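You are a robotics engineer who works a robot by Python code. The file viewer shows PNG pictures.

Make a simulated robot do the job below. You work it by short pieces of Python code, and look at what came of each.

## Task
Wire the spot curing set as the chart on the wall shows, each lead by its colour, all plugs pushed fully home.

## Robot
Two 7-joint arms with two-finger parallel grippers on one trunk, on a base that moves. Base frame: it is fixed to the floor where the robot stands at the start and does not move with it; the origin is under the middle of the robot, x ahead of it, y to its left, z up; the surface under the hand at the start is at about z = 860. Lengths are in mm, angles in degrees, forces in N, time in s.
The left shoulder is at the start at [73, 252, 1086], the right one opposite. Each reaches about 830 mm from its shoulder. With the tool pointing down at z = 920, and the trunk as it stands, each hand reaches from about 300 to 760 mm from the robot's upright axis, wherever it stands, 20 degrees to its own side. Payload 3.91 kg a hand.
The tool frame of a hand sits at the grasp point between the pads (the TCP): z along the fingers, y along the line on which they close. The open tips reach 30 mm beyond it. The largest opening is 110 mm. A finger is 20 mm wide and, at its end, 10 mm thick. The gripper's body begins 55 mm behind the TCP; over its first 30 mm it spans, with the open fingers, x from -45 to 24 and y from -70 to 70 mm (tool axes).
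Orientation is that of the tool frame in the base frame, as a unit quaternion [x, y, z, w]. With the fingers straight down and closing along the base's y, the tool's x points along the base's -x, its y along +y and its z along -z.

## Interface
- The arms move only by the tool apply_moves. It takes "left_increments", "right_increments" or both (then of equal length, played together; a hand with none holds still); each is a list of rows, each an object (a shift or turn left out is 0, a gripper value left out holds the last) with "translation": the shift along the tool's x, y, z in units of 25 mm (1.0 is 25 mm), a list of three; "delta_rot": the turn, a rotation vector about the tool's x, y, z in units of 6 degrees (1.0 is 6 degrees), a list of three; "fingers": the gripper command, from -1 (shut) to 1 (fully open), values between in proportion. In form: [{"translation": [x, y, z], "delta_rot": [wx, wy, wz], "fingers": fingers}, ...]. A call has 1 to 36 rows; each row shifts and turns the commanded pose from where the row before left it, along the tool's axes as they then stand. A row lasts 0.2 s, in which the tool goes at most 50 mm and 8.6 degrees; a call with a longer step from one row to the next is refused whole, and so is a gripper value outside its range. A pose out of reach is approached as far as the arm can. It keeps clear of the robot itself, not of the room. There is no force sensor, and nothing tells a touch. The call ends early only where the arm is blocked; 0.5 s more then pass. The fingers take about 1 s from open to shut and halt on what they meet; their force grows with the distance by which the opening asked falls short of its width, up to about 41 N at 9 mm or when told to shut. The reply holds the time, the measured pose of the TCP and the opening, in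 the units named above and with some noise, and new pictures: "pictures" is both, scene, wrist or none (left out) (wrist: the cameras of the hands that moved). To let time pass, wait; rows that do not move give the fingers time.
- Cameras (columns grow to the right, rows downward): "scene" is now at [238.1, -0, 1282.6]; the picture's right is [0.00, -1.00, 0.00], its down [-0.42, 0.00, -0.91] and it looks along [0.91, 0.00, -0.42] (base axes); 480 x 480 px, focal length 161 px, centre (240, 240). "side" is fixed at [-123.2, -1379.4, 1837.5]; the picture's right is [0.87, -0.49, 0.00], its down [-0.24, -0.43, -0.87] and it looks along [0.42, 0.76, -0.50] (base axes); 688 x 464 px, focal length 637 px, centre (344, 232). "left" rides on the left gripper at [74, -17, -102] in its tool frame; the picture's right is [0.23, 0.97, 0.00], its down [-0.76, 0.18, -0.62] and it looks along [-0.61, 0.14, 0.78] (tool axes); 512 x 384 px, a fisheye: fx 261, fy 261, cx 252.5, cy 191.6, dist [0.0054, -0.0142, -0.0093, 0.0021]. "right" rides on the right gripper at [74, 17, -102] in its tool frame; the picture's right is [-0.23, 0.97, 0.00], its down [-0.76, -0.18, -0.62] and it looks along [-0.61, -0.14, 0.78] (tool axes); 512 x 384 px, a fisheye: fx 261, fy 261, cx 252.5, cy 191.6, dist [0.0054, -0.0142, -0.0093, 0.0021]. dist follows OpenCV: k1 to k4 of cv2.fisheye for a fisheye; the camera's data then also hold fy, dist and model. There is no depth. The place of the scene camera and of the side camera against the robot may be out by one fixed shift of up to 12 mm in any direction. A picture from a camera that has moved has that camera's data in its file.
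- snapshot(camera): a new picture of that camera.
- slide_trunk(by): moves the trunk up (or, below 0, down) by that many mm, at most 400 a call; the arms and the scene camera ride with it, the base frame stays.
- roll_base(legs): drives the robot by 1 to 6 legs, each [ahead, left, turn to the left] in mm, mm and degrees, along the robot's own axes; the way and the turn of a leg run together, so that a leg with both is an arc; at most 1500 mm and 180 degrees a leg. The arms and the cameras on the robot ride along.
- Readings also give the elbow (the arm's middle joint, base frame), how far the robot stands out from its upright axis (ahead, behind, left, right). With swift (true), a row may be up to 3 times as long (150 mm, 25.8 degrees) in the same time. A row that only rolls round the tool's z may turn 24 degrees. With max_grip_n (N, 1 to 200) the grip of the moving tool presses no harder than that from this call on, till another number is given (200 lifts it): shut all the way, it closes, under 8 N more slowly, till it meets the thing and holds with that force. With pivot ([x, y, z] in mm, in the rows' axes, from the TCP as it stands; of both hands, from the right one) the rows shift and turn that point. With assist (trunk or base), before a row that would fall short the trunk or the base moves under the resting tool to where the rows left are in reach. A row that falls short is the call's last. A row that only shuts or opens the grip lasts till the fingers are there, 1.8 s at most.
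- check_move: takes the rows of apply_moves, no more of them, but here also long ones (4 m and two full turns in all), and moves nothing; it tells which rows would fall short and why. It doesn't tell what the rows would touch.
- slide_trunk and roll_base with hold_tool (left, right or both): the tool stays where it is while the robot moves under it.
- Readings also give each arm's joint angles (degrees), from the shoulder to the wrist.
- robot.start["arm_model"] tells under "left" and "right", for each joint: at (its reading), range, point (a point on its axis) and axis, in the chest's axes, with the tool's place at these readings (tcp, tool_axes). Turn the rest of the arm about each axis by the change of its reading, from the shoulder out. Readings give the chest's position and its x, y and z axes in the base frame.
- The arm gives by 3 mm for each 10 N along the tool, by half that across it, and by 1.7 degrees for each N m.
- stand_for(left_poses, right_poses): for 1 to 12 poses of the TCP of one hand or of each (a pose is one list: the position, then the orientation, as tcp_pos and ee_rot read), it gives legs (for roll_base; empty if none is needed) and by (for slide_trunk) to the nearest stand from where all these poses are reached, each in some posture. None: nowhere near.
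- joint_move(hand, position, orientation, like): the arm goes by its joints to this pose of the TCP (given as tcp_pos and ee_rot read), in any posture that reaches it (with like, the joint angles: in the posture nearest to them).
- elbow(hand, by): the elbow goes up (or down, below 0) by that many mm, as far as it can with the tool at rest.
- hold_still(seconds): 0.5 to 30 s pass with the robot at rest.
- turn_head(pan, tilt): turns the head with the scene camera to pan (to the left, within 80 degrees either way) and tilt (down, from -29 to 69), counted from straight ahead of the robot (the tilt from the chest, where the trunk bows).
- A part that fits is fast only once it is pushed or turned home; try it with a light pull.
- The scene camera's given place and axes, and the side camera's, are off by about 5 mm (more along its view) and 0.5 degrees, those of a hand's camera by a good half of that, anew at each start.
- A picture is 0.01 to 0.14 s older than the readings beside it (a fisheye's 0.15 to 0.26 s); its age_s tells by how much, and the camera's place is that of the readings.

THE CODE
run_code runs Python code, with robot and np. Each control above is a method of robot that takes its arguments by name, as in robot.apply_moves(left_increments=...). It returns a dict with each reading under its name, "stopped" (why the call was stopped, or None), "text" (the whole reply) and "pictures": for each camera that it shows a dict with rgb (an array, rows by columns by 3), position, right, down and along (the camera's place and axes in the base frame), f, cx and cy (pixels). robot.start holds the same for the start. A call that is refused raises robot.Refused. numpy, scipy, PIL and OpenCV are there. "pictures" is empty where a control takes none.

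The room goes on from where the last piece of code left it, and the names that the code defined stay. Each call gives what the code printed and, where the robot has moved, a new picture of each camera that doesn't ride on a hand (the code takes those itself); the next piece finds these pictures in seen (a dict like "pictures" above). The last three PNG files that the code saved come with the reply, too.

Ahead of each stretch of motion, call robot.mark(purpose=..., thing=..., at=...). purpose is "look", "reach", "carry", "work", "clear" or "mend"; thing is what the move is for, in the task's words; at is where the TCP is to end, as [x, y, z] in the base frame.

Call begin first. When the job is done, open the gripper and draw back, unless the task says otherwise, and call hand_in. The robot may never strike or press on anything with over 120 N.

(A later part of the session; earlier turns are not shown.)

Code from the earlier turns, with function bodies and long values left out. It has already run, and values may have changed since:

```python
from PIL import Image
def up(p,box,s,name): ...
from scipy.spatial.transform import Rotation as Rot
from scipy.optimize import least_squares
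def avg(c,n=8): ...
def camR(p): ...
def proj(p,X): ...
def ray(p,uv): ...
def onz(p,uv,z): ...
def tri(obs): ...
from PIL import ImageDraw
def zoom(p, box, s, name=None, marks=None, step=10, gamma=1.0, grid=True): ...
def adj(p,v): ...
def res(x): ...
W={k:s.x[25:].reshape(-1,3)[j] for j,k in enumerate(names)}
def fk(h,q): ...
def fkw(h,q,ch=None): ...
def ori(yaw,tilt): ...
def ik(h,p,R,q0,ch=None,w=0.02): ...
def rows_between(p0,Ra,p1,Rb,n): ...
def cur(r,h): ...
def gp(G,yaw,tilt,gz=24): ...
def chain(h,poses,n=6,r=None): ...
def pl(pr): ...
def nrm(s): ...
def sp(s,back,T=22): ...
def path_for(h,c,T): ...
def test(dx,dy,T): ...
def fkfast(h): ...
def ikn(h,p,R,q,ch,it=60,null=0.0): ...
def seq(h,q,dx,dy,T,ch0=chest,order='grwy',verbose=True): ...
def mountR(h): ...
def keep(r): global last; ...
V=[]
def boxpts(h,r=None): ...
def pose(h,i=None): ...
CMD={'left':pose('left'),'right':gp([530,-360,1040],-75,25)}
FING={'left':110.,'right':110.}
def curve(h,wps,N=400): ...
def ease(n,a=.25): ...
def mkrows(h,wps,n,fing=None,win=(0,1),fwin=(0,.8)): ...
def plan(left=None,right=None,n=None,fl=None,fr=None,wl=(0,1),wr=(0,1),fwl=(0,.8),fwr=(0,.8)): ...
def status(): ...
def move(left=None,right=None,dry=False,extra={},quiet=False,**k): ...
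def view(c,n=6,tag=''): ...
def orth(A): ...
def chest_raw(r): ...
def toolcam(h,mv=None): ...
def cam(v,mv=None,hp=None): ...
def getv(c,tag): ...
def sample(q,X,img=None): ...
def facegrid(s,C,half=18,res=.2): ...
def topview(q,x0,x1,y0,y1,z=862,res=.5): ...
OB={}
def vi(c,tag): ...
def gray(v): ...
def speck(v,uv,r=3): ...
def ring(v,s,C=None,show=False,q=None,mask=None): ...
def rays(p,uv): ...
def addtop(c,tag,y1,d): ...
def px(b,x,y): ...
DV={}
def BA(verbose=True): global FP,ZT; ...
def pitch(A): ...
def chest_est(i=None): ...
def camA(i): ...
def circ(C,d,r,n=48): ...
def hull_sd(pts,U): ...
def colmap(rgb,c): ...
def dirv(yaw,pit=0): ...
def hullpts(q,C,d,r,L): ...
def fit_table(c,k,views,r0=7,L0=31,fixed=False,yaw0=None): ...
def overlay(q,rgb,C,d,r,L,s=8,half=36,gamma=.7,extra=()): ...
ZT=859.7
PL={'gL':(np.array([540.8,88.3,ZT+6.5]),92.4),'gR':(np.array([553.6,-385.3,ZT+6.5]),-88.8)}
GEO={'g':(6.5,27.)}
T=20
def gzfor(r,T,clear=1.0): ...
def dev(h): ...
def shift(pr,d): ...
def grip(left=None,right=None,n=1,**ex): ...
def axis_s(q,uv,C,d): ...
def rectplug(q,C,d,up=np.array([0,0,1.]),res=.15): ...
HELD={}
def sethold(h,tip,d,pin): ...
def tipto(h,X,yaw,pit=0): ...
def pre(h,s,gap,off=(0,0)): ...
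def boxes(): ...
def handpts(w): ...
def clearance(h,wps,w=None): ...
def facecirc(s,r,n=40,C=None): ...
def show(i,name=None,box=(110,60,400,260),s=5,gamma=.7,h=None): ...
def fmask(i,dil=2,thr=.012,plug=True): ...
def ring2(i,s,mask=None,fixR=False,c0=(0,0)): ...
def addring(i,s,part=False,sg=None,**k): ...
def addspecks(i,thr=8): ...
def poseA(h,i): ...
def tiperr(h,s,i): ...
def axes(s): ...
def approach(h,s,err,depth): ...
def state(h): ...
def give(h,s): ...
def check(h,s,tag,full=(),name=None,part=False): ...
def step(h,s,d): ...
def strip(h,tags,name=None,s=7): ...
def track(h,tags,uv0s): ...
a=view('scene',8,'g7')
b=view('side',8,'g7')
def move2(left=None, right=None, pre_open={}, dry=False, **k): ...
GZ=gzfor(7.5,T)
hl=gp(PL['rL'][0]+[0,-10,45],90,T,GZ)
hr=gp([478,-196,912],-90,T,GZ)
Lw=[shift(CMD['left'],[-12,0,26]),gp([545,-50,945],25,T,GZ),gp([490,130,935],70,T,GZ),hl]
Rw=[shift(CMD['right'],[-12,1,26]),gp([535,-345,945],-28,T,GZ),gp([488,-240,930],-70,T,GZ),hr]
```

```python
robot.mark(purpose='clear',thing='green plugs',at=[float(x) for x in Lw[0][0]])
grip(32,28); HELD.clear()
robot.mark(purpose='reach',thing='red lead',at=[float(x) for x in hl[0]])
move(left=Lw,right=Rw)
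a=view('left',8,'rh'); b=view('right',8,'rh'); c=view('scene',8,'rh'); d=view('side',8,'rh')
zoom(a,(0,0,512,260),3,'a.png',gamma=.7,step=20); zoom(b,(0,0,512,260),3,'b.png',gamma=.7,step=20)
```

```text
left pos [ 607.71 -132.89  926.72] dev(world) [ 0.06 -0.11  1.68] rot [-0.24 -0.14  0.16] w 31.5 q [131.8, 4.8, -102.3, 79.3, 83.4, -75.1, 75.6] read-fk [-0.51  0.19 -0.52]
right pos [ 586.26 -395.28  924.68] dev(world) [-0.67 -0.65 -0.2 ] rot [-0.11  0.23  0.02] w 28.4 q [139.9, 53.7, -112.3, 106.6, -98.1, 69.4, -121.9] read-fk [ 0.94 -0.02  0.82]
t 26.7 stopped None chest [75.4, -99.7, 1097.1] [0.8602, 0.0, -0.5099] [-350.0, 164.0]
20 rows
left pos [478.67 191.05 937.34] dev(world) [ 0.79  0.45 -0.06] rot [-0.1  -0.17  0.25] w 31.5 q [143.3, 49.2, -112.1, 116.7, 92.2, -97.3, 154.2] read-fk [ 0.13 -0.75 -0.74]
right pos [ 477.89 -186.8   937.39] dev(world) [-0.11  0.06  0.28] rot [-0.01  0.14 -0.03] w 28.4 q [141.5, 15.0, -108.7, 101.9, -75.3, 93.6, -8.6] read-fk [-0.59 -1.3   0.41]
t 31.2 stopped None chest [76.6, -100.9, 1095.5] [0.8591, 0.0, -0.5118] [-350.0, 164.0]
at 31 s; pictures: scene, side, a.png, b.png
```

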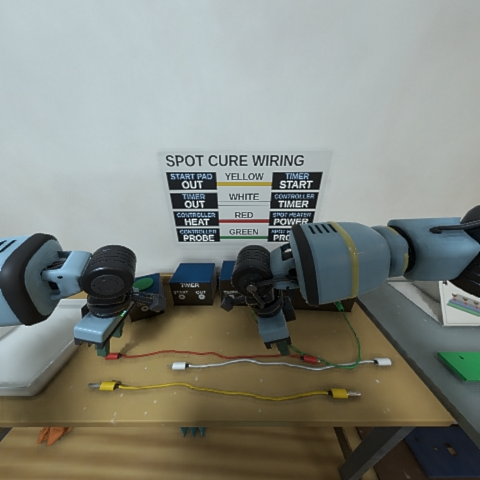

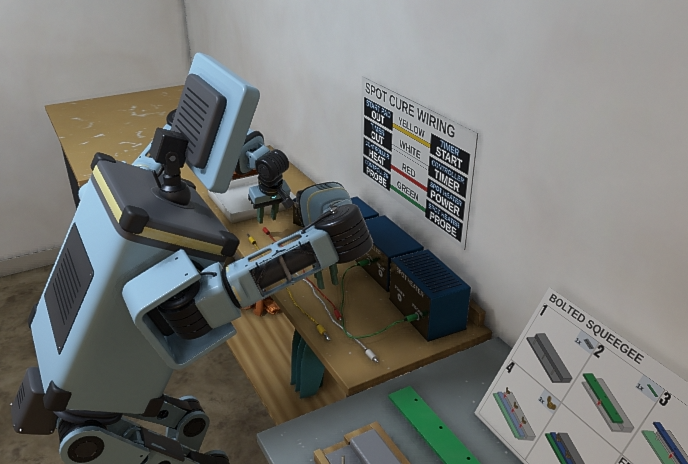

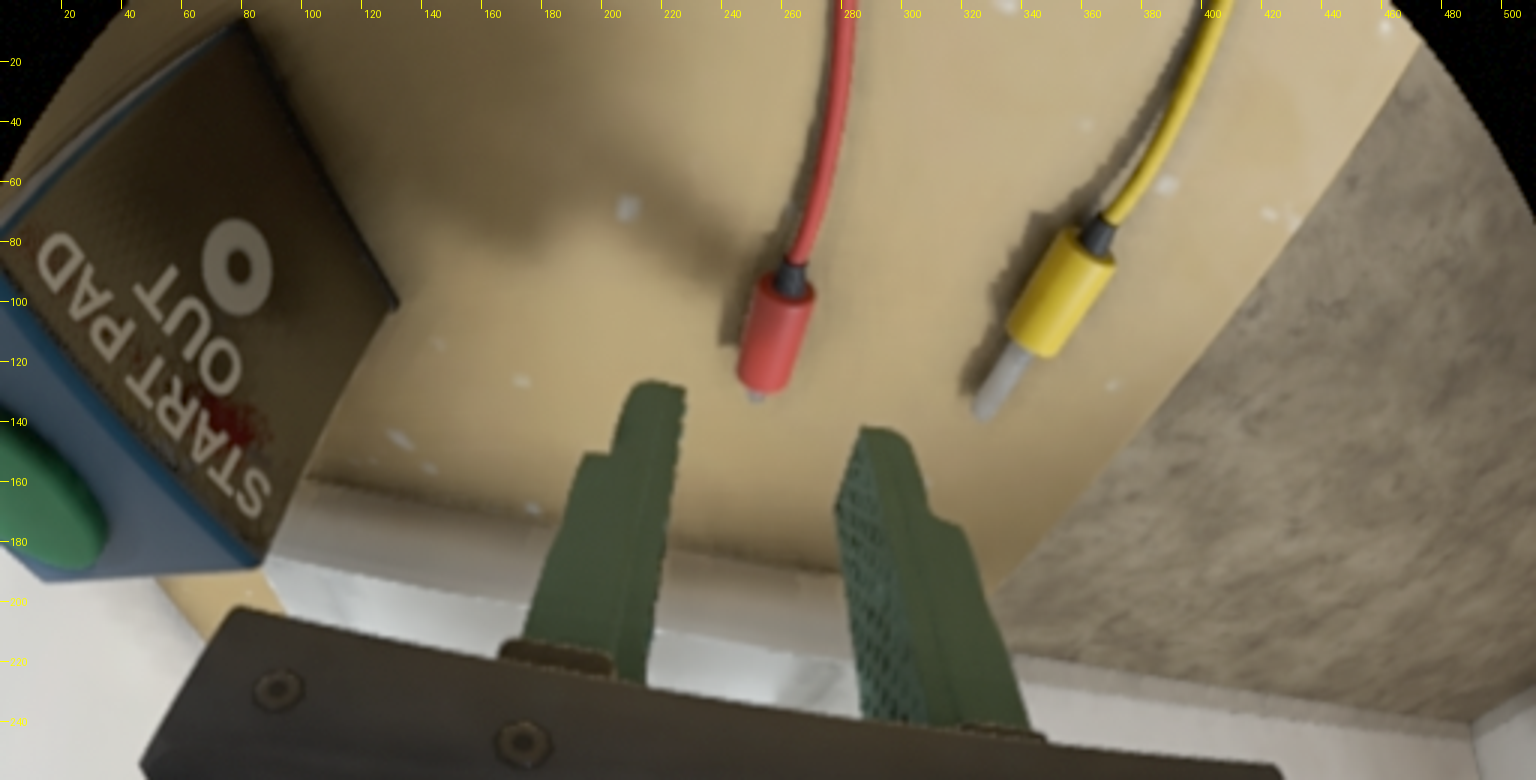

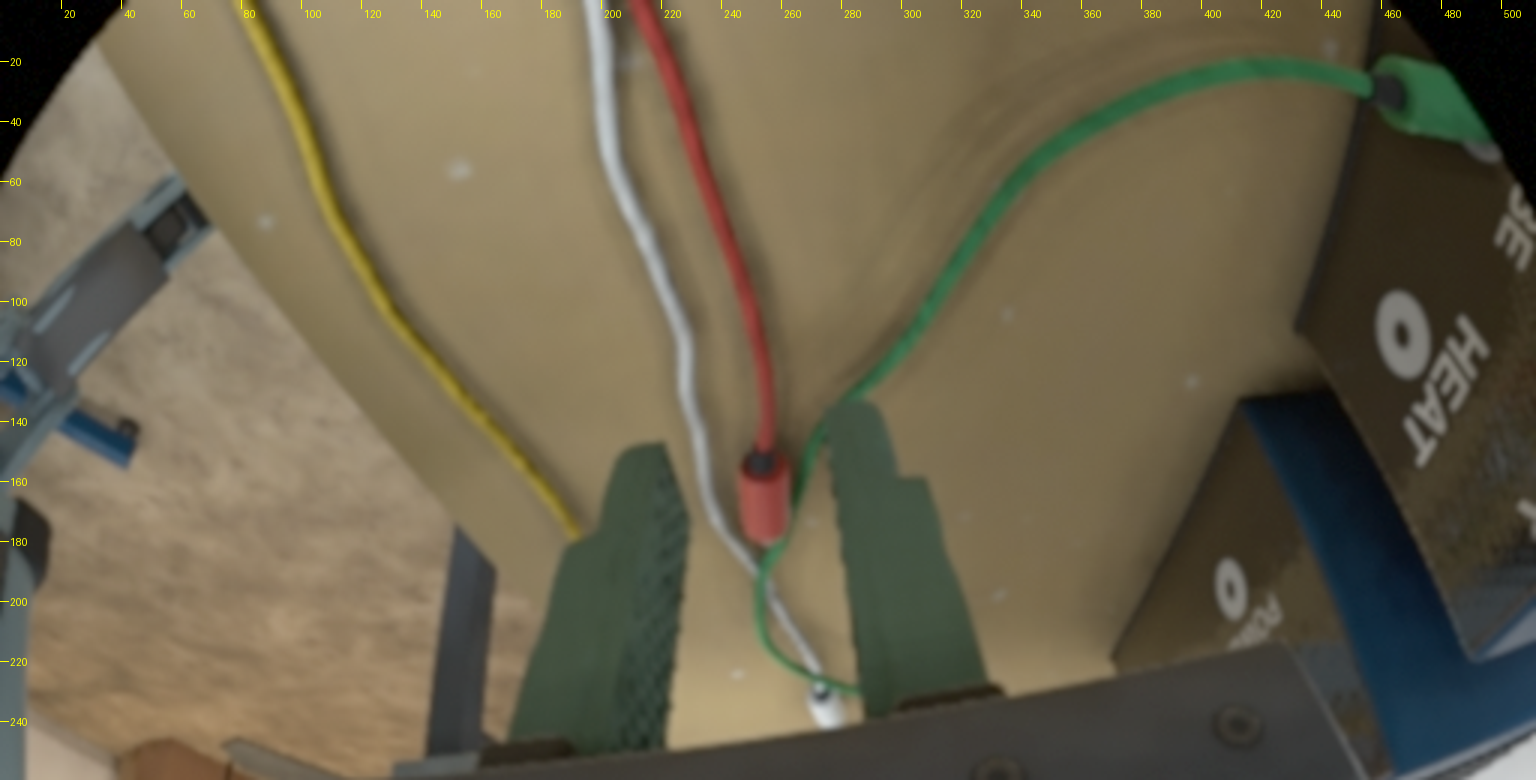

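```python
iL,iR=vi('left','rh'),vi('right','rh')
RO=10.25
addring(iL,'padOUT',sg=.2); addring(iR,'cHEAT',sg=.2); addring(iR,'hPOWER',sg=.3); addspecks(iL); addspecks(iR)
OB[(iL,'pBL')]=(px((0,0,3),399,304),.7); OB[(iL,'pBR')]=(px((0,0,3),243,21),.9); OB[(iL,'pTL')]=(px((0,0,3),262,566),.9)
BA(False); print(DV[iL],DV[iR])
C,yaw,r,L=fit_table('r','rL',[iL],7.5,26); print(C,yaw,r,L); PL['rL']=(C,yaw); W['rL']=C
ims=[overlay(camA(iL),V[iL]['rgb'],C,dirv(yaw),r,L,s=7)]
C,yaw,r,L=fit_table('y','yL',[iL],8.7,27); print(C,yaw,r,L); PL['yL']=(C,yaw); W['yL']=C
ims.append(overlay(camA(iL),V[iL]['rgb'],C,dirv(yaw),r,L,s=7))
W['rR']=np.array([474,-264,867.]); C,yaw,r,L=fit_table('r','rR',[iR],7.2,26,yaw0=-100); print(C,yaw,r,L); PL['rR']=(C,yaw); W['rR']=C
ims.append(overlay(camA(iR),V[iR]['rgb'],C,dirv(yaw),r,L,s=7))
Image.fromarray(np.hstack(ims)).save('a.png')
def top(q,x0,x1,y0,y1,z=862.3,res=.25,name=None,step=20):
    im=Image.fromarray((255*(topview(q,x0,x1,y0,y1,z,res)/255.)**.7).astype(np.uint8)); d=ImageDraw.Draw(im)
    for x in range(int(np.ceil(x0/step))*step,x1,step):
        d.text((2,(x1-x)/res-5),str(x),fill=(255,255,0))
        for y in range(int(np.ceil(y0/step))*step,y1,step): u,v=(y1-y)/res,(x1-x)/res; d.line([(u-2,v),(u+2,v)],fill=(0,255,255)); d.line([(u,v-2),(u,v+2)],fill=(0,255,255))
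    for y in range(int(np.ceil(y0/step))*step,y1,step): d.text(((y1-y)/res-10,2),str(y),fill=(255,255,0))
    if name: im.save(name)
    return np.array(im)
top(camA(iR),400,560,-340,-100,name='b.png',res=.2)
Image.fromarray(np.vstack([rectplug(camA(iL),PL['rL'][0],dirv(PL['rL'][1])),rectplug(camA(iL),PL['yL'][0],dirv(PL['yL'][1])),rectplug(camA(vi('right','gd')),np.array([485.4,-263.3,867.3]),dirv(-89.5))])).resize((1068,1122)).save('c.png')
```

```text
left rh padOUT [79.08 88.43] [-0.36 -0.35 10.03  3.83  0.7 ] 2.3
right rh cHEAT [466.94 111.07] [-1.18  0.47 10.27  3.23  1.02] 2.4
right rh hPOWER [409.72 196.07] [-1.73  0.39 10.35  3.27  0.96] 2.2
left rh ['s1', 's7', 's8', 's11']
right rh ['s4', 's14']
rms 0.4944583267072298 zt,zs,dl,aw [859.72 899.55   0.96   9.45] [0.44 0.44 0.19 0.19]
mount [-1.77  0.81  2.42 -0.25  0.2   0.03  0.93 -2.35  2.38 -0.14  0.15 -0.31] 
   sd [0.35 0.32 0.43 0.07 0.08 0.06 0.31 0.32 0.44 0.07 0.07 0.07]
padOUT [590.06 183.72 899.63] [0.57 0.57 0.53]
tSTART [636.14  89.54 899.58] [0.48 0.51 0.47]
tOUT [636.05  25.6  899.55] [0.51 0.43 0.5 ]
cTIMER [634.99 -69.36 899.63] [0.53 0.43 0.51]
cPROBE [ 633.95 -133.61  899.57] [0.6  0.41 0.52]
cHEAT [ 632.97 -197.18  899.5 ] [0.52 0.44 0.49]
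hPOWER [ 616.94 -313.28  899.42] [0.41 0.4  0.46]
hPROBE [ 611.41 -397.16  899.49] [0.43 0.48 0.44]
[-0.27 -0.19  0.17 -0.01  0.02 -0.1 ] [-0.38 -0.39  0.5  -0.01 -0.01 -0.02]
[477.5  208.42 866.44] 92.21893777190988 6.7264692549657426 26.807365027390752
[421.12 174.41 867.19] 90.53150336259924 7.475469605696037 25.450116124938063
[ 469.14 -261.53  866.9 ] -104.0549447315594 7.182802423858728 26.584407981974184
at 31 s; pictures: a.png, b.png, c.png
```

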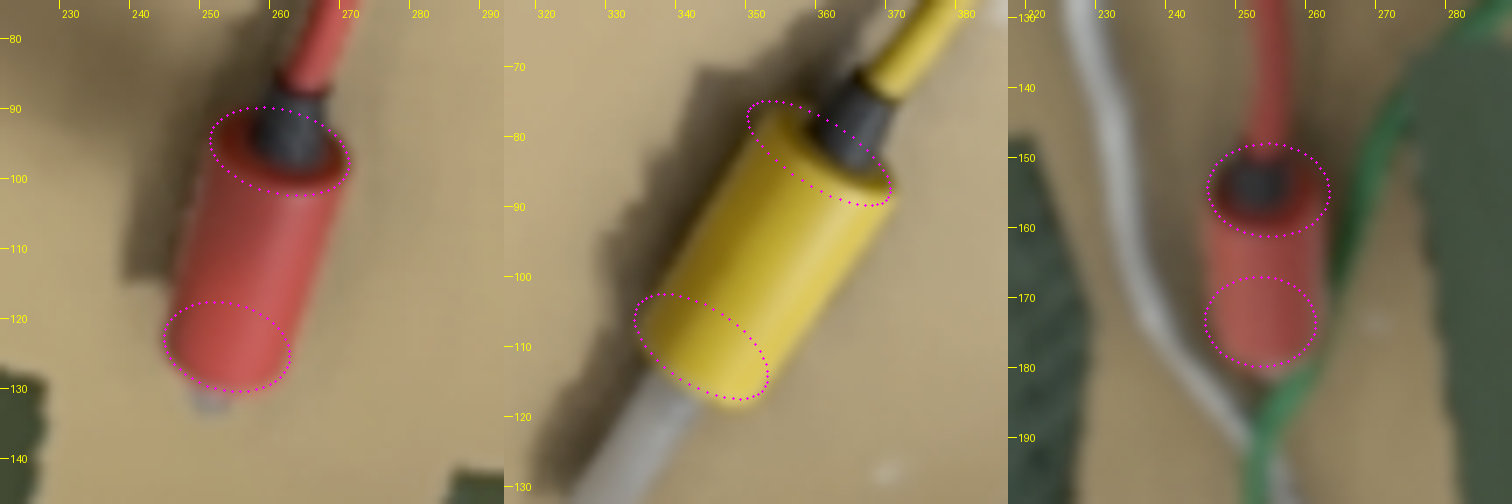

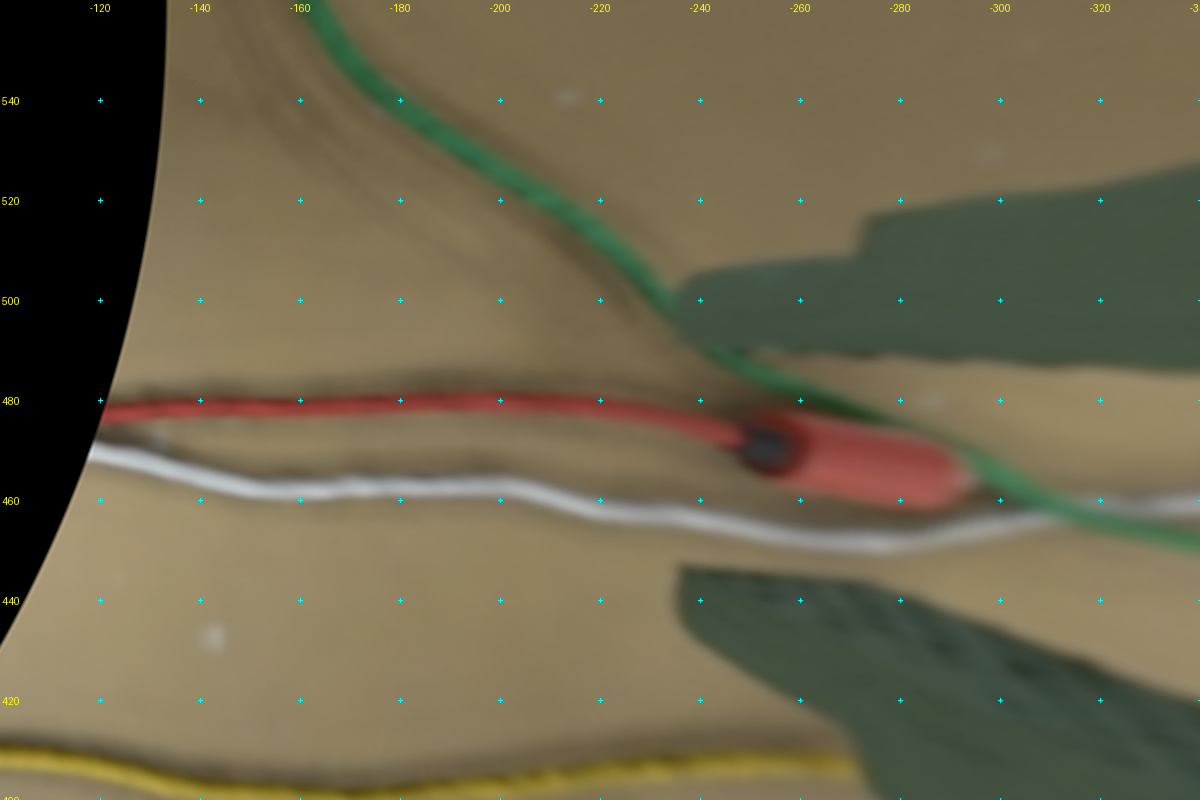

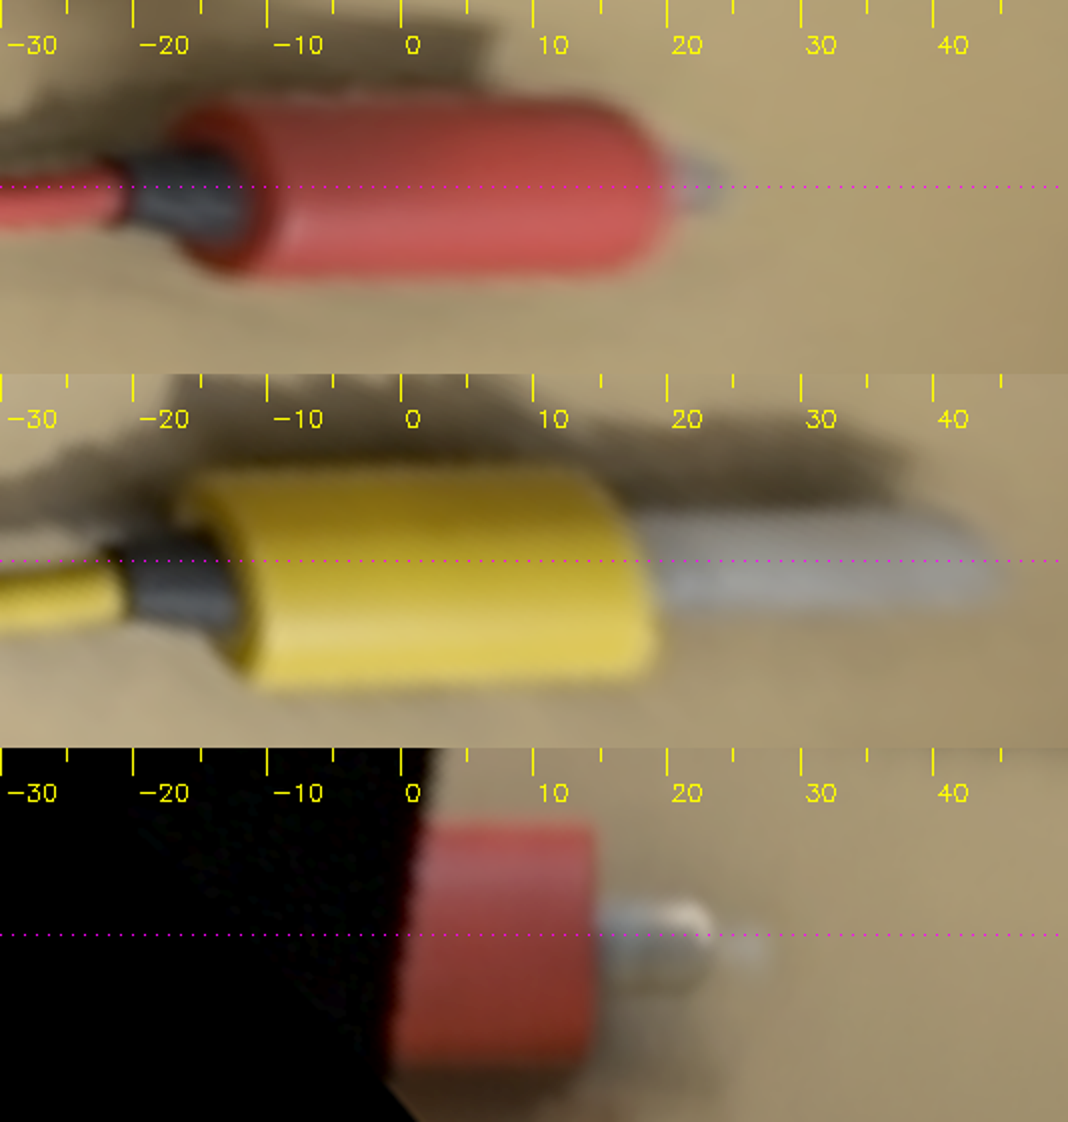

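```python
ZT=859.8
GEO['r']=(6.7,27.5,9.5,2.75); GZ=gzfor(6.7,T)
def grasp_pose(h,C,yaw,r,back=.5,lat=0,T_=None,dz=0):
    T_=T_ or T; d=dirv(yaw); G=np.array([C[0],C[1],ZT+r+dz])-d*back+lat*np.array([-d[1],d[0],0])
    return shift(gp(G,yaw,T_,gzfor(r,T_)),-DEV[h])
DEV={'left':np.array([.6,-.2,.7]),'right':np.array([-.2,0,.3])}
gl=grasp_pose('left',*PL['rL'],6.7)
robot.mark(purpose='reach',thing='red lead, left plug',at=[float(x) for x in gl[0]])
move(left=[shift(gl,[0,-1,12]),gl],n=6)
def plugcheck(h,k,tag,r,L,name=None):
    v=view(h,8,tag); i=len(V)-1; W[k]=PL[k][0]; C,yaw,r_,L_=fit_table(k[0],k,[i],r,L,yaw0=PL[k][1]); p,R=pose(h)
    print(k,C,yaw,r_,L_,'tool',R.T@(C-p),'tip z',(p+R@[10,0,30])[2])
    im=overlay(camA(i),v['rgb'],C,dirv(yaw),r_,L_,s=6,half=60)
    if name: Image.fromarray(im).save(name)
    return im
plugcheck('left','rL','rd',6.7,27.5,'a.png');
```

```text
6 rows
left pos [478.21 199.   891.83] dev(world) [0.92 0.3  0.11] rot [-0.11 -0.18 -0.11] w 31.5 q [138.4, 49.7, -115.0, 116.5, 87.2, -93.1, 156.6] read-fk [ 1.09 -0.1   0.77]
right pos [ 477.82 -187.1   937.24] dev(world) [-0.18 -0.24  0.13] rot [-0.03  0.13 -0.03] w 28.4 q [141.2, 15.0, -108.9, 101.9, -75.5, 93.4, -8.6] read-fk [-0.32 -1.    0.76]
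t 32.7 stopped None chest [75.9, -100.4, 1097.3] [0.8604, 0.0, -0.5096] [-350.0, 164.0]
rL [477.44 207.95 866.34] 91.4007333641949 6.5397400001444375 28.46787824151323 tool [ 0.22  0.52 27.02] tip z 860.2130311665438
at 33 s; pictures: scene, side, a.png
```

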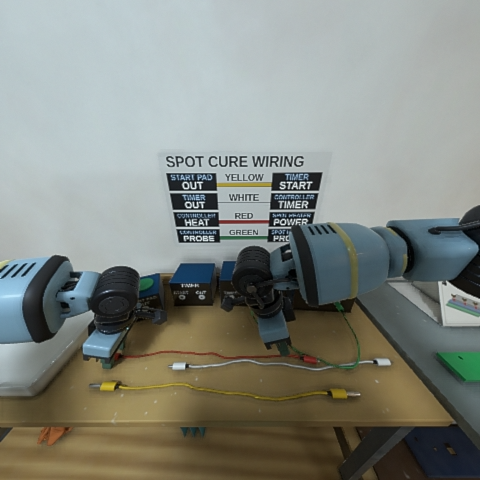

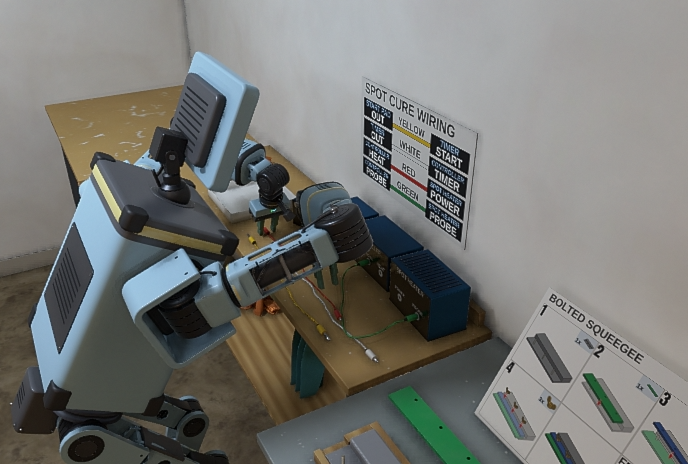

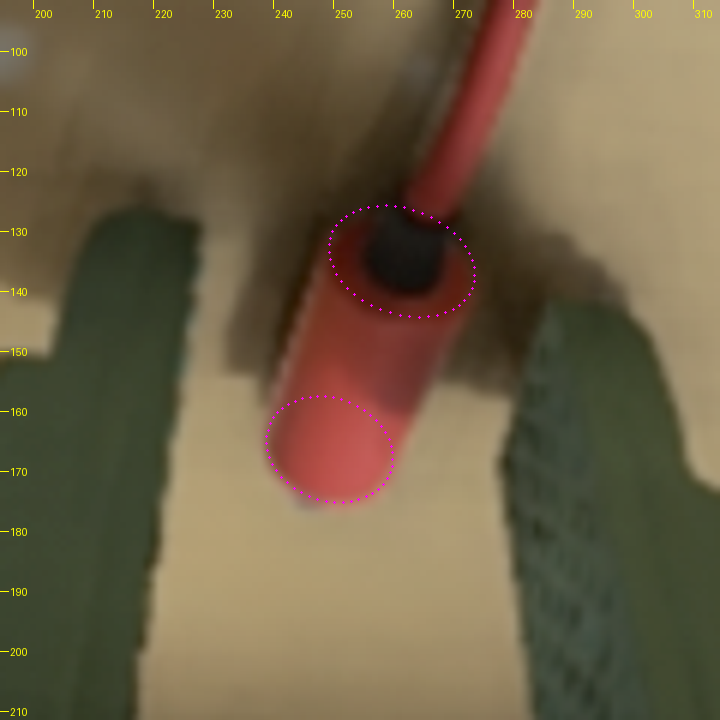

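```python
print('tray foot',onz(camA(iL),px((0,0,3),760,560),ZT),onz(camA(iL),px((0,0,3),400,492),ZT))
grip(left=0)
view('left',8,'rc')
def fit_hand(h,c,i,r,L,x0=None,name=None):
    # barrel on the bench, centred between the pads: fit only its place along the axis, yaw and side offset
    p,R=pose(h,V[i]['i']); d=R@np.array([-1.,0,0]); d[2]=0; d/=np.linalg.norm(d); G=p+(ZT+r-p[2])/R[2,2]*R[:,2]
    return R.T@(G-p),R.T@d
GEO={'g':(6.5,28,12.5,2.),'r':(6.5,28,9.5,2.75)}
Gt,dt=fit_hand('left','r',len(V)-1,6.5,28); print(Gt,dt)
def hold(h,c,G,d,s=0,lat=0,up=0):
    r,L,pin,pr=GEO[c]; u=np.cross([0,1.,0],d); u*=-np.sign(u[2])
    HELD[h]=dict(tip=G+d*(s+L/2+pin)+lat*np.array([0,1.,0])+up*u,d=d,pin=pin,pr=pr,r=r,L=L,c=c)
def holdpic(h,i,gamma=.55):
    H=HELD[h]; return overlay(toolcam(h),V[i]['rgb'],H['tip']-H['d']*(H['pin']+H['L']/2),H['d'],H['r'],H['L'],s=10,half=40,gamma=gamma,extra=[circ(H['tip']-H['d']*1,H['d'],H['pr'],20)])
hold('left','r',Gt,dt,-.3); im1=holdpic('left',len(V)-1)
tgt=gp([500,267,ZT+6.5+22],90,T,GZ)
robot.mark(purpose='carry',thing='red lead, drawn clear of the green cable',at=[float(x) for x in tgt[0]])
move(left=[shift(CMD['left'],[2,8,9]),tgt],n=6)
view('left',8,'rl'); Image.fromarray(np.hstack([im1,holdpic('left',len(V)-1)])).save('a.png')
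view('right',8,'rh2'); iR=len(V)-1; DV[iR]=DV[vi('right','rh')]
top(camA(iR),400,560,-340,-100,name='b.png',res=.2)
zoom(V[iR],(130,0,400,220),4,'c.png',gamma=.7)
```

```text
tray foot [457.38 314.42 859.8 ] [586.59 313.77 859.8 ]
left pos [478.33 198.44 891.88] dev(world) [ 1.05 -0.26  0.17] rot [-0.08 -0.18 -0.21] w 12.4 q [138.4, 49.6, -115.0, 116.5, 87.2, -93.1, 156.6] read-fk [0.97 0.16 0.72]
right pos [ 477.87 -187.13  937.27] dev(world) [-0.13 -0.27  0.16] rot [-0.03  0.13 -0.03] w 28.4 q [141.2, 15.0, -108.9, 101.9, -75.5, 93.4, -8.6] read-fk [-0.37 -1.07  0.63]
t 33.5 stopped None chest [76.0, -100.5, 1097.3] [0.8604, 0.0, -0.5096] [-350.0, 164.0]
[-0.  -0.  27.2] [-0.94  0.    0.34]
6 rows
left pos [499.99 257.63 912.93] dev(world) [-0.01  0.06 -1.28] rot [ 0.04 -0.04  0.06] w 12.4 q [141.9, 56.1, -116.0, 111.7, 85.8, -94.2, 143.0] read-fk [-0.99 -0.43  0.57]
right pos [ 478.   -187.02  938.07] dev(world) [ 0.   -0.16  0.96] rot [-0.02  0.1   0.07] w 28.4 q [141.4, 15.0, -108.8, 101.9, -75.4, 93.5, -8.7] read-fk [-0.5  -1.18 -0.07]
t 35.2 stopped None chest [75.9, -101.5, 1096.5] [0.8599, 0.0, -0.5104] [-350.0, 164.0]
at 35 s; pictures: scene, side, a.png, b.png, c.png
```

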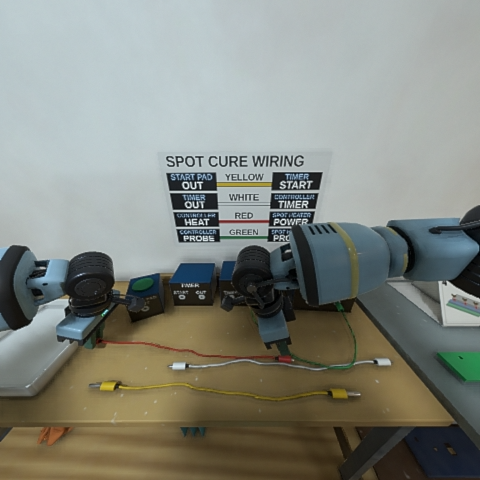

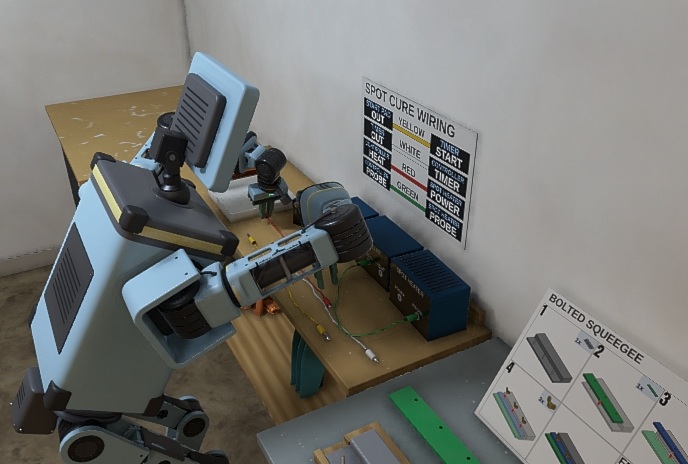

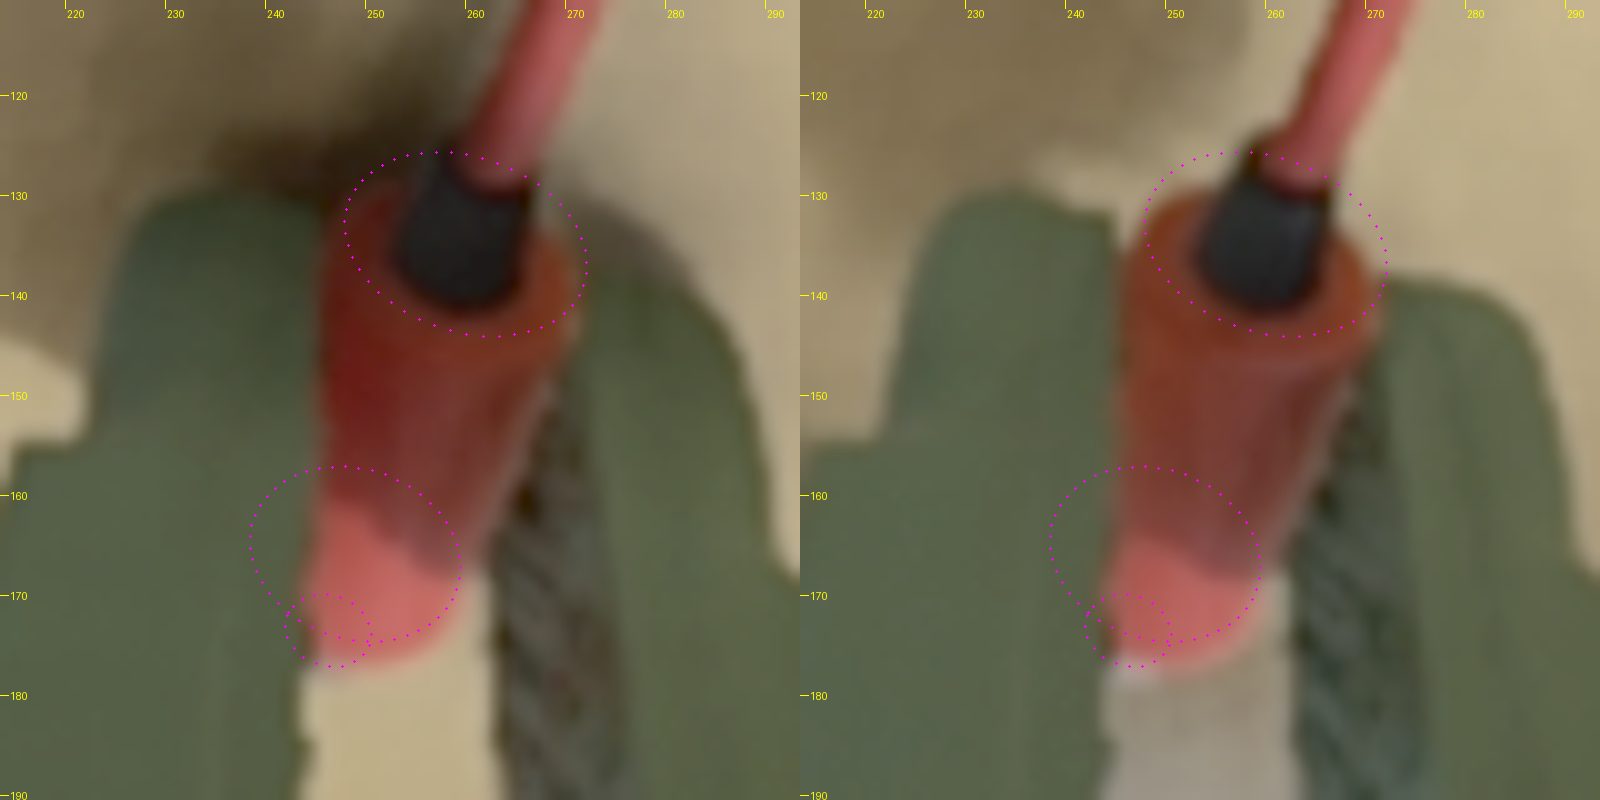

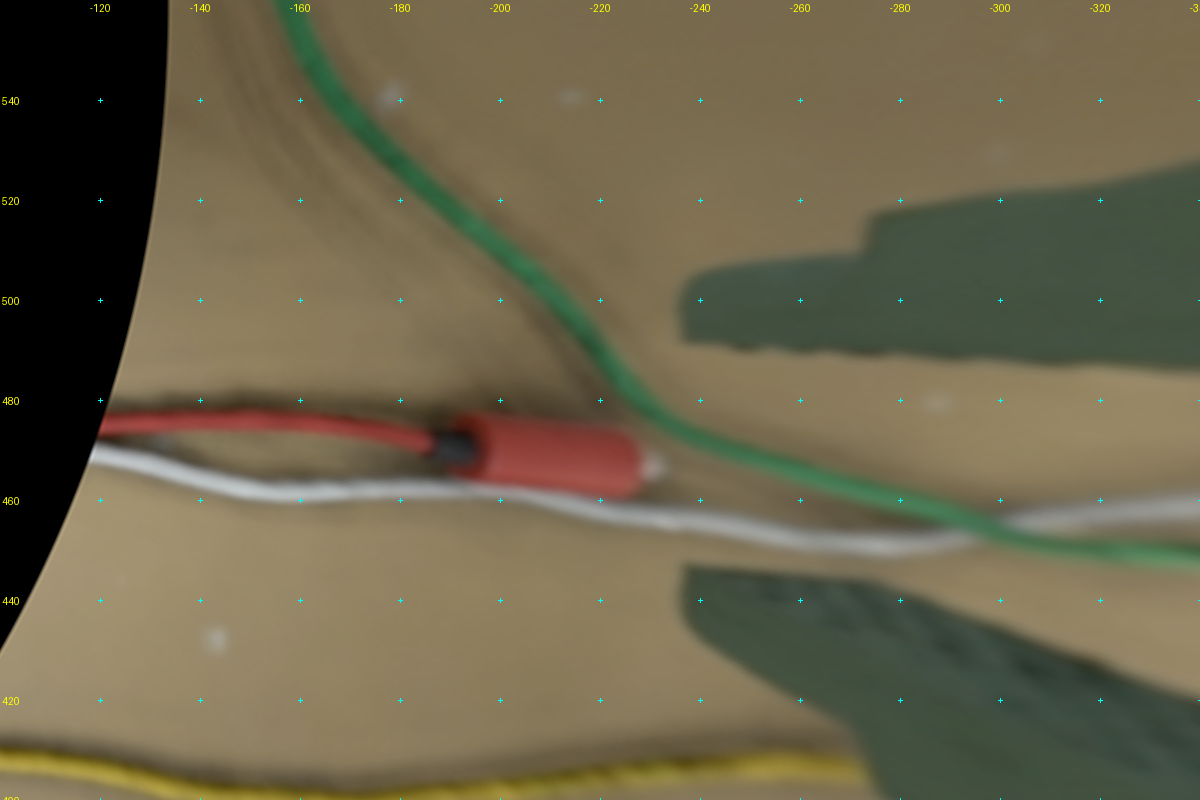

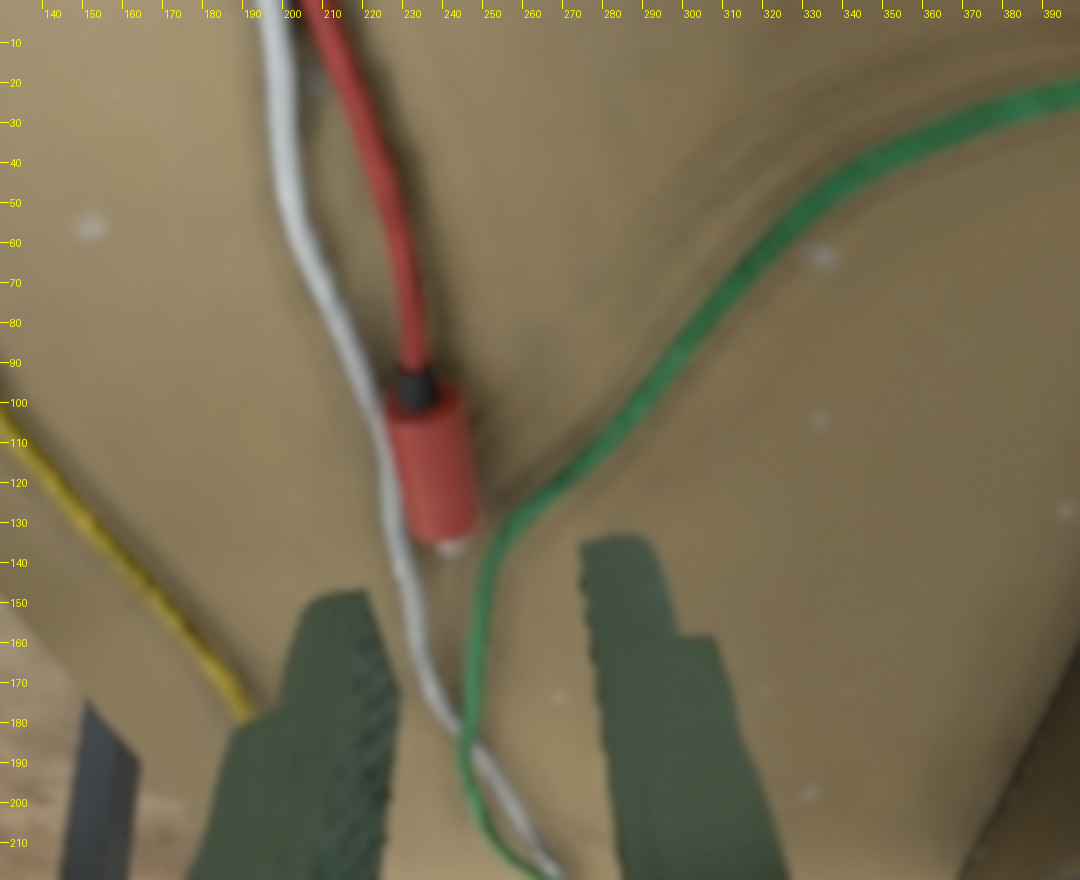

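```python
W['rR']=np.array([469,-204,866.3]); C,yaw,r,L=fit_table('r','rR',[iR],6.5,28,yaw0=-97); print(C,yaw,r,L)
C,yaw,r,L=fit_table('r','rR',[iR],6.5,28,yaw0=-97,fixed=True); print(C,yaw,r,L); PL['rR']=(C,yaw); W['rR']=C
Image.fromarray(overlay(camA(iR),V[iR]['rgb'],C,dirv(yaw),r,L,s=10)).save('a.png')
DEV['right']=np.array([-.4,-.4,.6])
op=21.; la=op/2-6.5-1.8
def tippose(h,C,yaw,tipz,T_,lat,back=.5):
    # lowest finger corner at tipz over the bench, 11 mm behind the grip centre
    d=dirv(yaw); R=ori(yaw,T_); c=np.array([C[0],C[1],ZT+tipz])-d*(back+9.9)+lat*np.array([-d[1],d[0],0])
    return c-R@[10,0,30]-DEV[h],R
print(tippose('right',C,yaw,1,20,0)[0],grasp_pose('right',C,yaw,6.5)[0])
p1=tippose('right',C,yaw,18,13,la-.8); p2=tippose('right',C,yaw,4.9,12,la)
p3=tippose('right',C,yaw+2,4.7,12,la+14); p4=tippose('right',C,yaw+4,1.0,20,la+15.5,back=0)
robot.mark(purpose='reach',thing='red lead, right plug',at=[float(x) for x in p4[0]])
move(right=[p1,p2],n=6,fr=op,fwr=(0,.3))
view('right',8,'rd0'); i=len(V)-1; zoom(V[i],(170,80,340,220),7,'b.png',gamma=.6)
p,R=pose('right'); print('tip z',(p+R@[10,0,30])[2]); C2,yaw2,_,_=fit_table('r','rR',[i],6.5,28,yaw0=yaw,fixed=True); print(C2,yaw2,R.T@(C2-p))
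```

```text
[ 470.31 -203.79  866.54] -96.83648024184983 6.7417827820418506 27.389267119685172
[ 470.21 -203.98  866.32] -96.8677083896559 6.5162011783727145 28.000113285974894
[ 471.96 -192.4   891.81] [ 471.81 -193.65  891.81]
6 rows
left pos [499.93 256.94 913.48] dev(world) [-0.07 -0.63 -0.73] rot [-0.06 -0.13 -0.  ] w 12.4 q [142.3, 56.2, -115.8, 111.9, 86.0, -94.4, 143.0] read-fk [-0.93  0.06  0.22]
right pos [ 474.33 -196.5   896.94] dev(world) [0.72 0.54 1.42] rot [-0.09  0.33  0.16] w 20.4 q [138.1, 20.5, -110.5, 106.0, -78.0, 84.4, -2.6] read-fk [ 0.37  0.   -0.04]
t 36.6 stopped None chest [75.0, -100.6, 1095.5] [0.8585, 0.0, -0.5127] [-350.0, 164.0]
tip z 865.5118620963997
[ 472.05 -200.    866.35] -95.07253683220759 [ 2.78 -1.69 30.71]
at 37 s; pictures: scene, side, a.png, b.png
```

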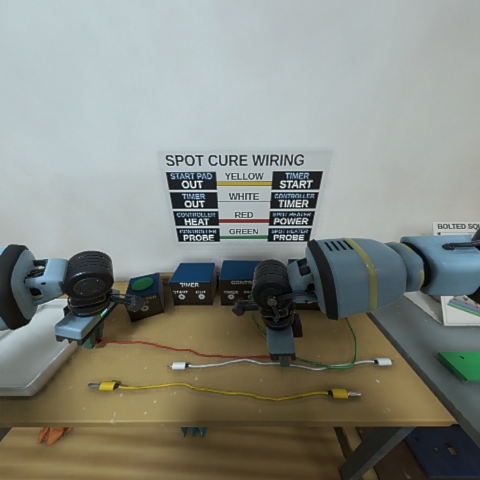

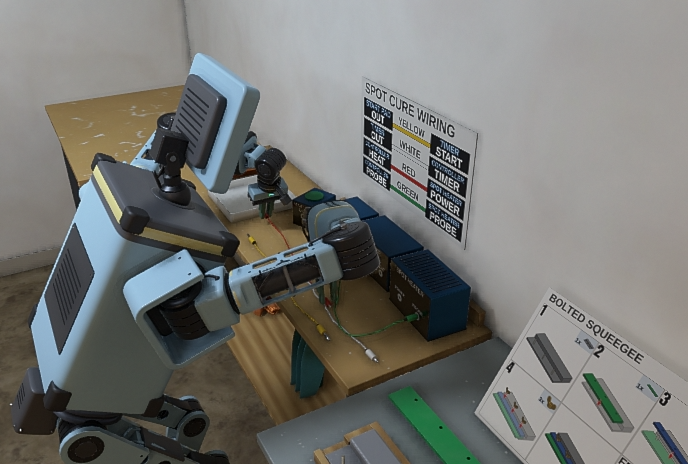

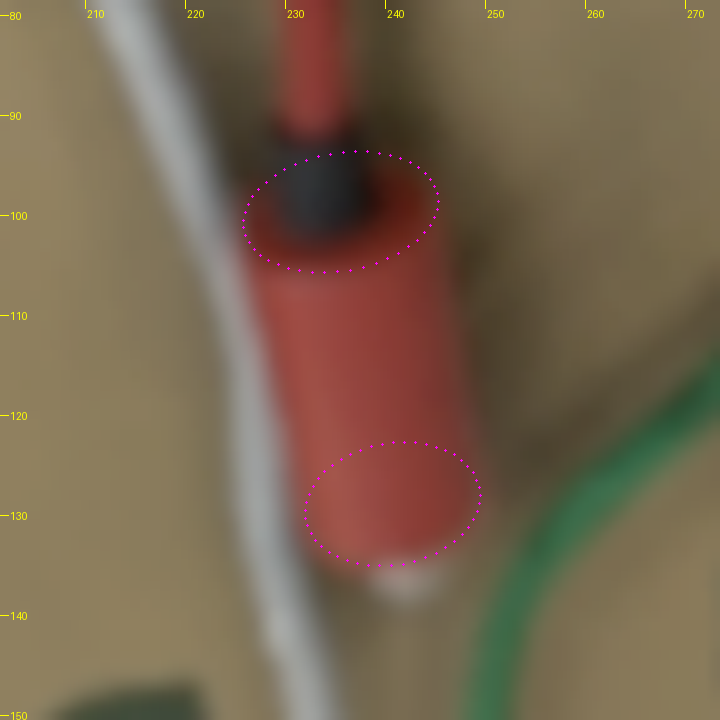

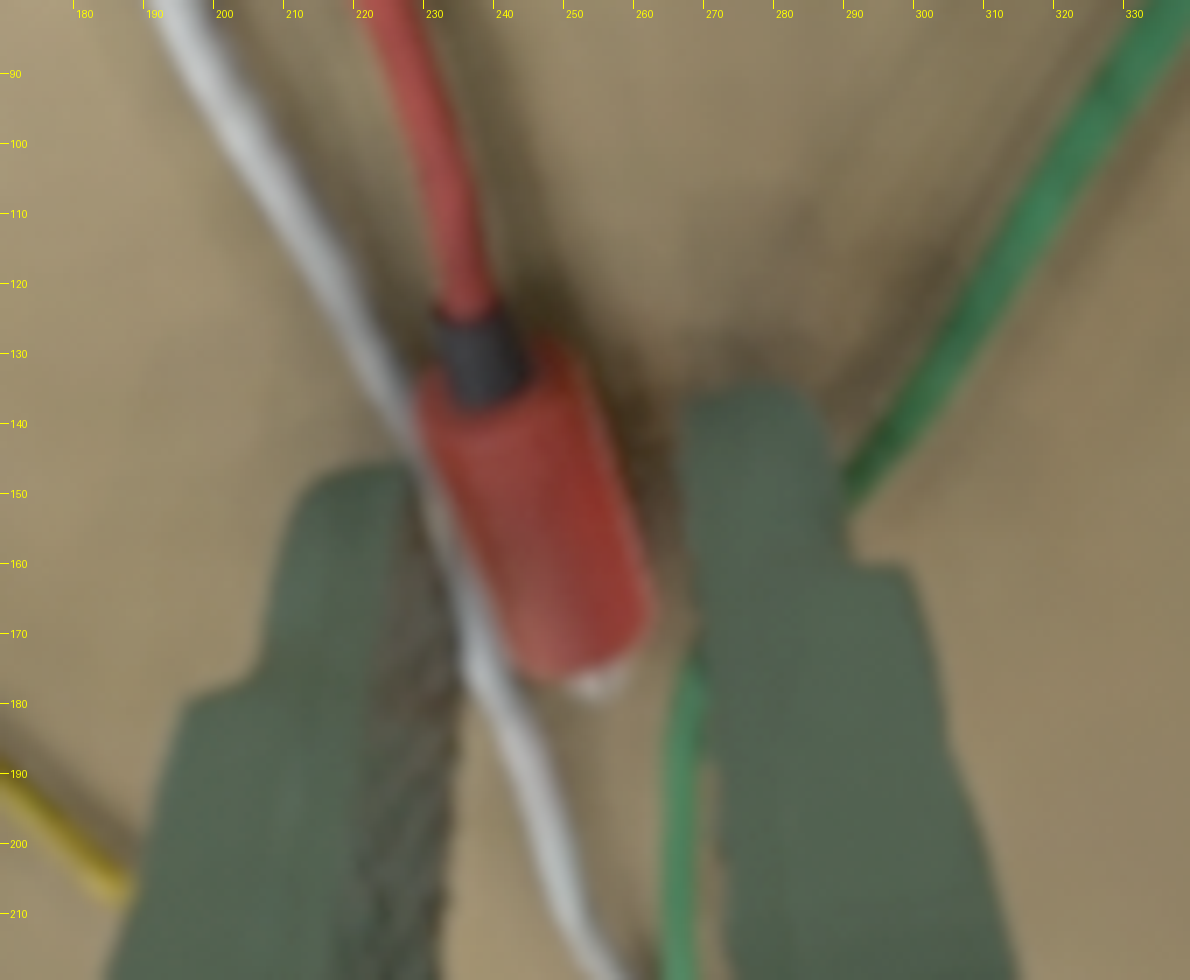

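```python
def place(i,rings=(),specks=True,prior=.8,verbose=True):
    h=V[i]['cam']; hp=pose(h,V[i]['i']); DV.pop(i,None)
    for k in rings: addring(i,k,sg=.2)
    if specks: addspecks(i)
    obs=[(k,o) for (j,k),o in OB.items() if j==i]
    def f(d):
        q=cam(V[i],None,(hp[0]+d[:3],Rot.from_rotvec(np.radians(d[3:])).as_matrix()@hp[1]))
        return np.r_[np.concatenate([(proj(q,W[k])[0]-o[0])/o[1] for k,o in obs]),d/([prior]*3+[.07]*3)]
    s=least_squares(f,np.zeros(6),loss='soft_l1'); DV[i]=s.x; print('dv',s.x,'res',s.fun[:-6].round(1))
for j,(u,v_) in enumerate([(540.7,-213.8),(540.8,-178.5),(479.5,-287)]):
    uv,m=speck(V[iR],proj(camA(iR),[u,v_,862.3])[0],4); W['s2%d'%j]=onz(camA(iR),uv,ZT); print(W['s2%d'%j],m)
place(i,['cHEAT','hPOWER'])
p,R=poseA('right',i); print('tip z',(p+R@[10,0,30])[2])
C2,yaw2,r2,L2=fit_table('r','rR',[i],6.5,28,yaw0=yaw,fixed=True); print(C2,yaw2,R.T@(C2-p))
Image.fromarray(np.hstack([overlay(camA(i),V[i]['rgb'],C2,dirv(yaw2),6.5,28,s=9,half=40),overlay(camA(i),V[i]['rgb'],C,dirv(yaw),6.5,28,s=9,half=40)])).save('a.png')
zoom(V[i],(0,0,512,260),3,'b.png',gamma=.7,step=20)
```

```text
[ 541.35 -216.38  859.8 ] 14.907532
[ 541.57 -179.81  859.8 ] 22.77887
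[ 479.29 -290.9   859.8 ] 12.983101
right rd0 cHEAT [511.4  122.66] [ 0.27  2.82 10.21  3.32  1.07] 1.2
right rd0 hPOWER [451.06 228.91] [ 0.12  2.92 10.24  3.36  0.98] 2.0
right rd0 ['s4']
dv [-0.12  0.29  2.89 -0.02 -0.01  0.01] res [ 0.1 -0.2  0.1  0.3 -0.1  0.2]
tip z 868.3969603084606
[ 471.14 -202.27  866.53] -94.97835762939744 [ 0.77 -2.16 33.91]
at 37 s; pictures: a.png, b.png
```

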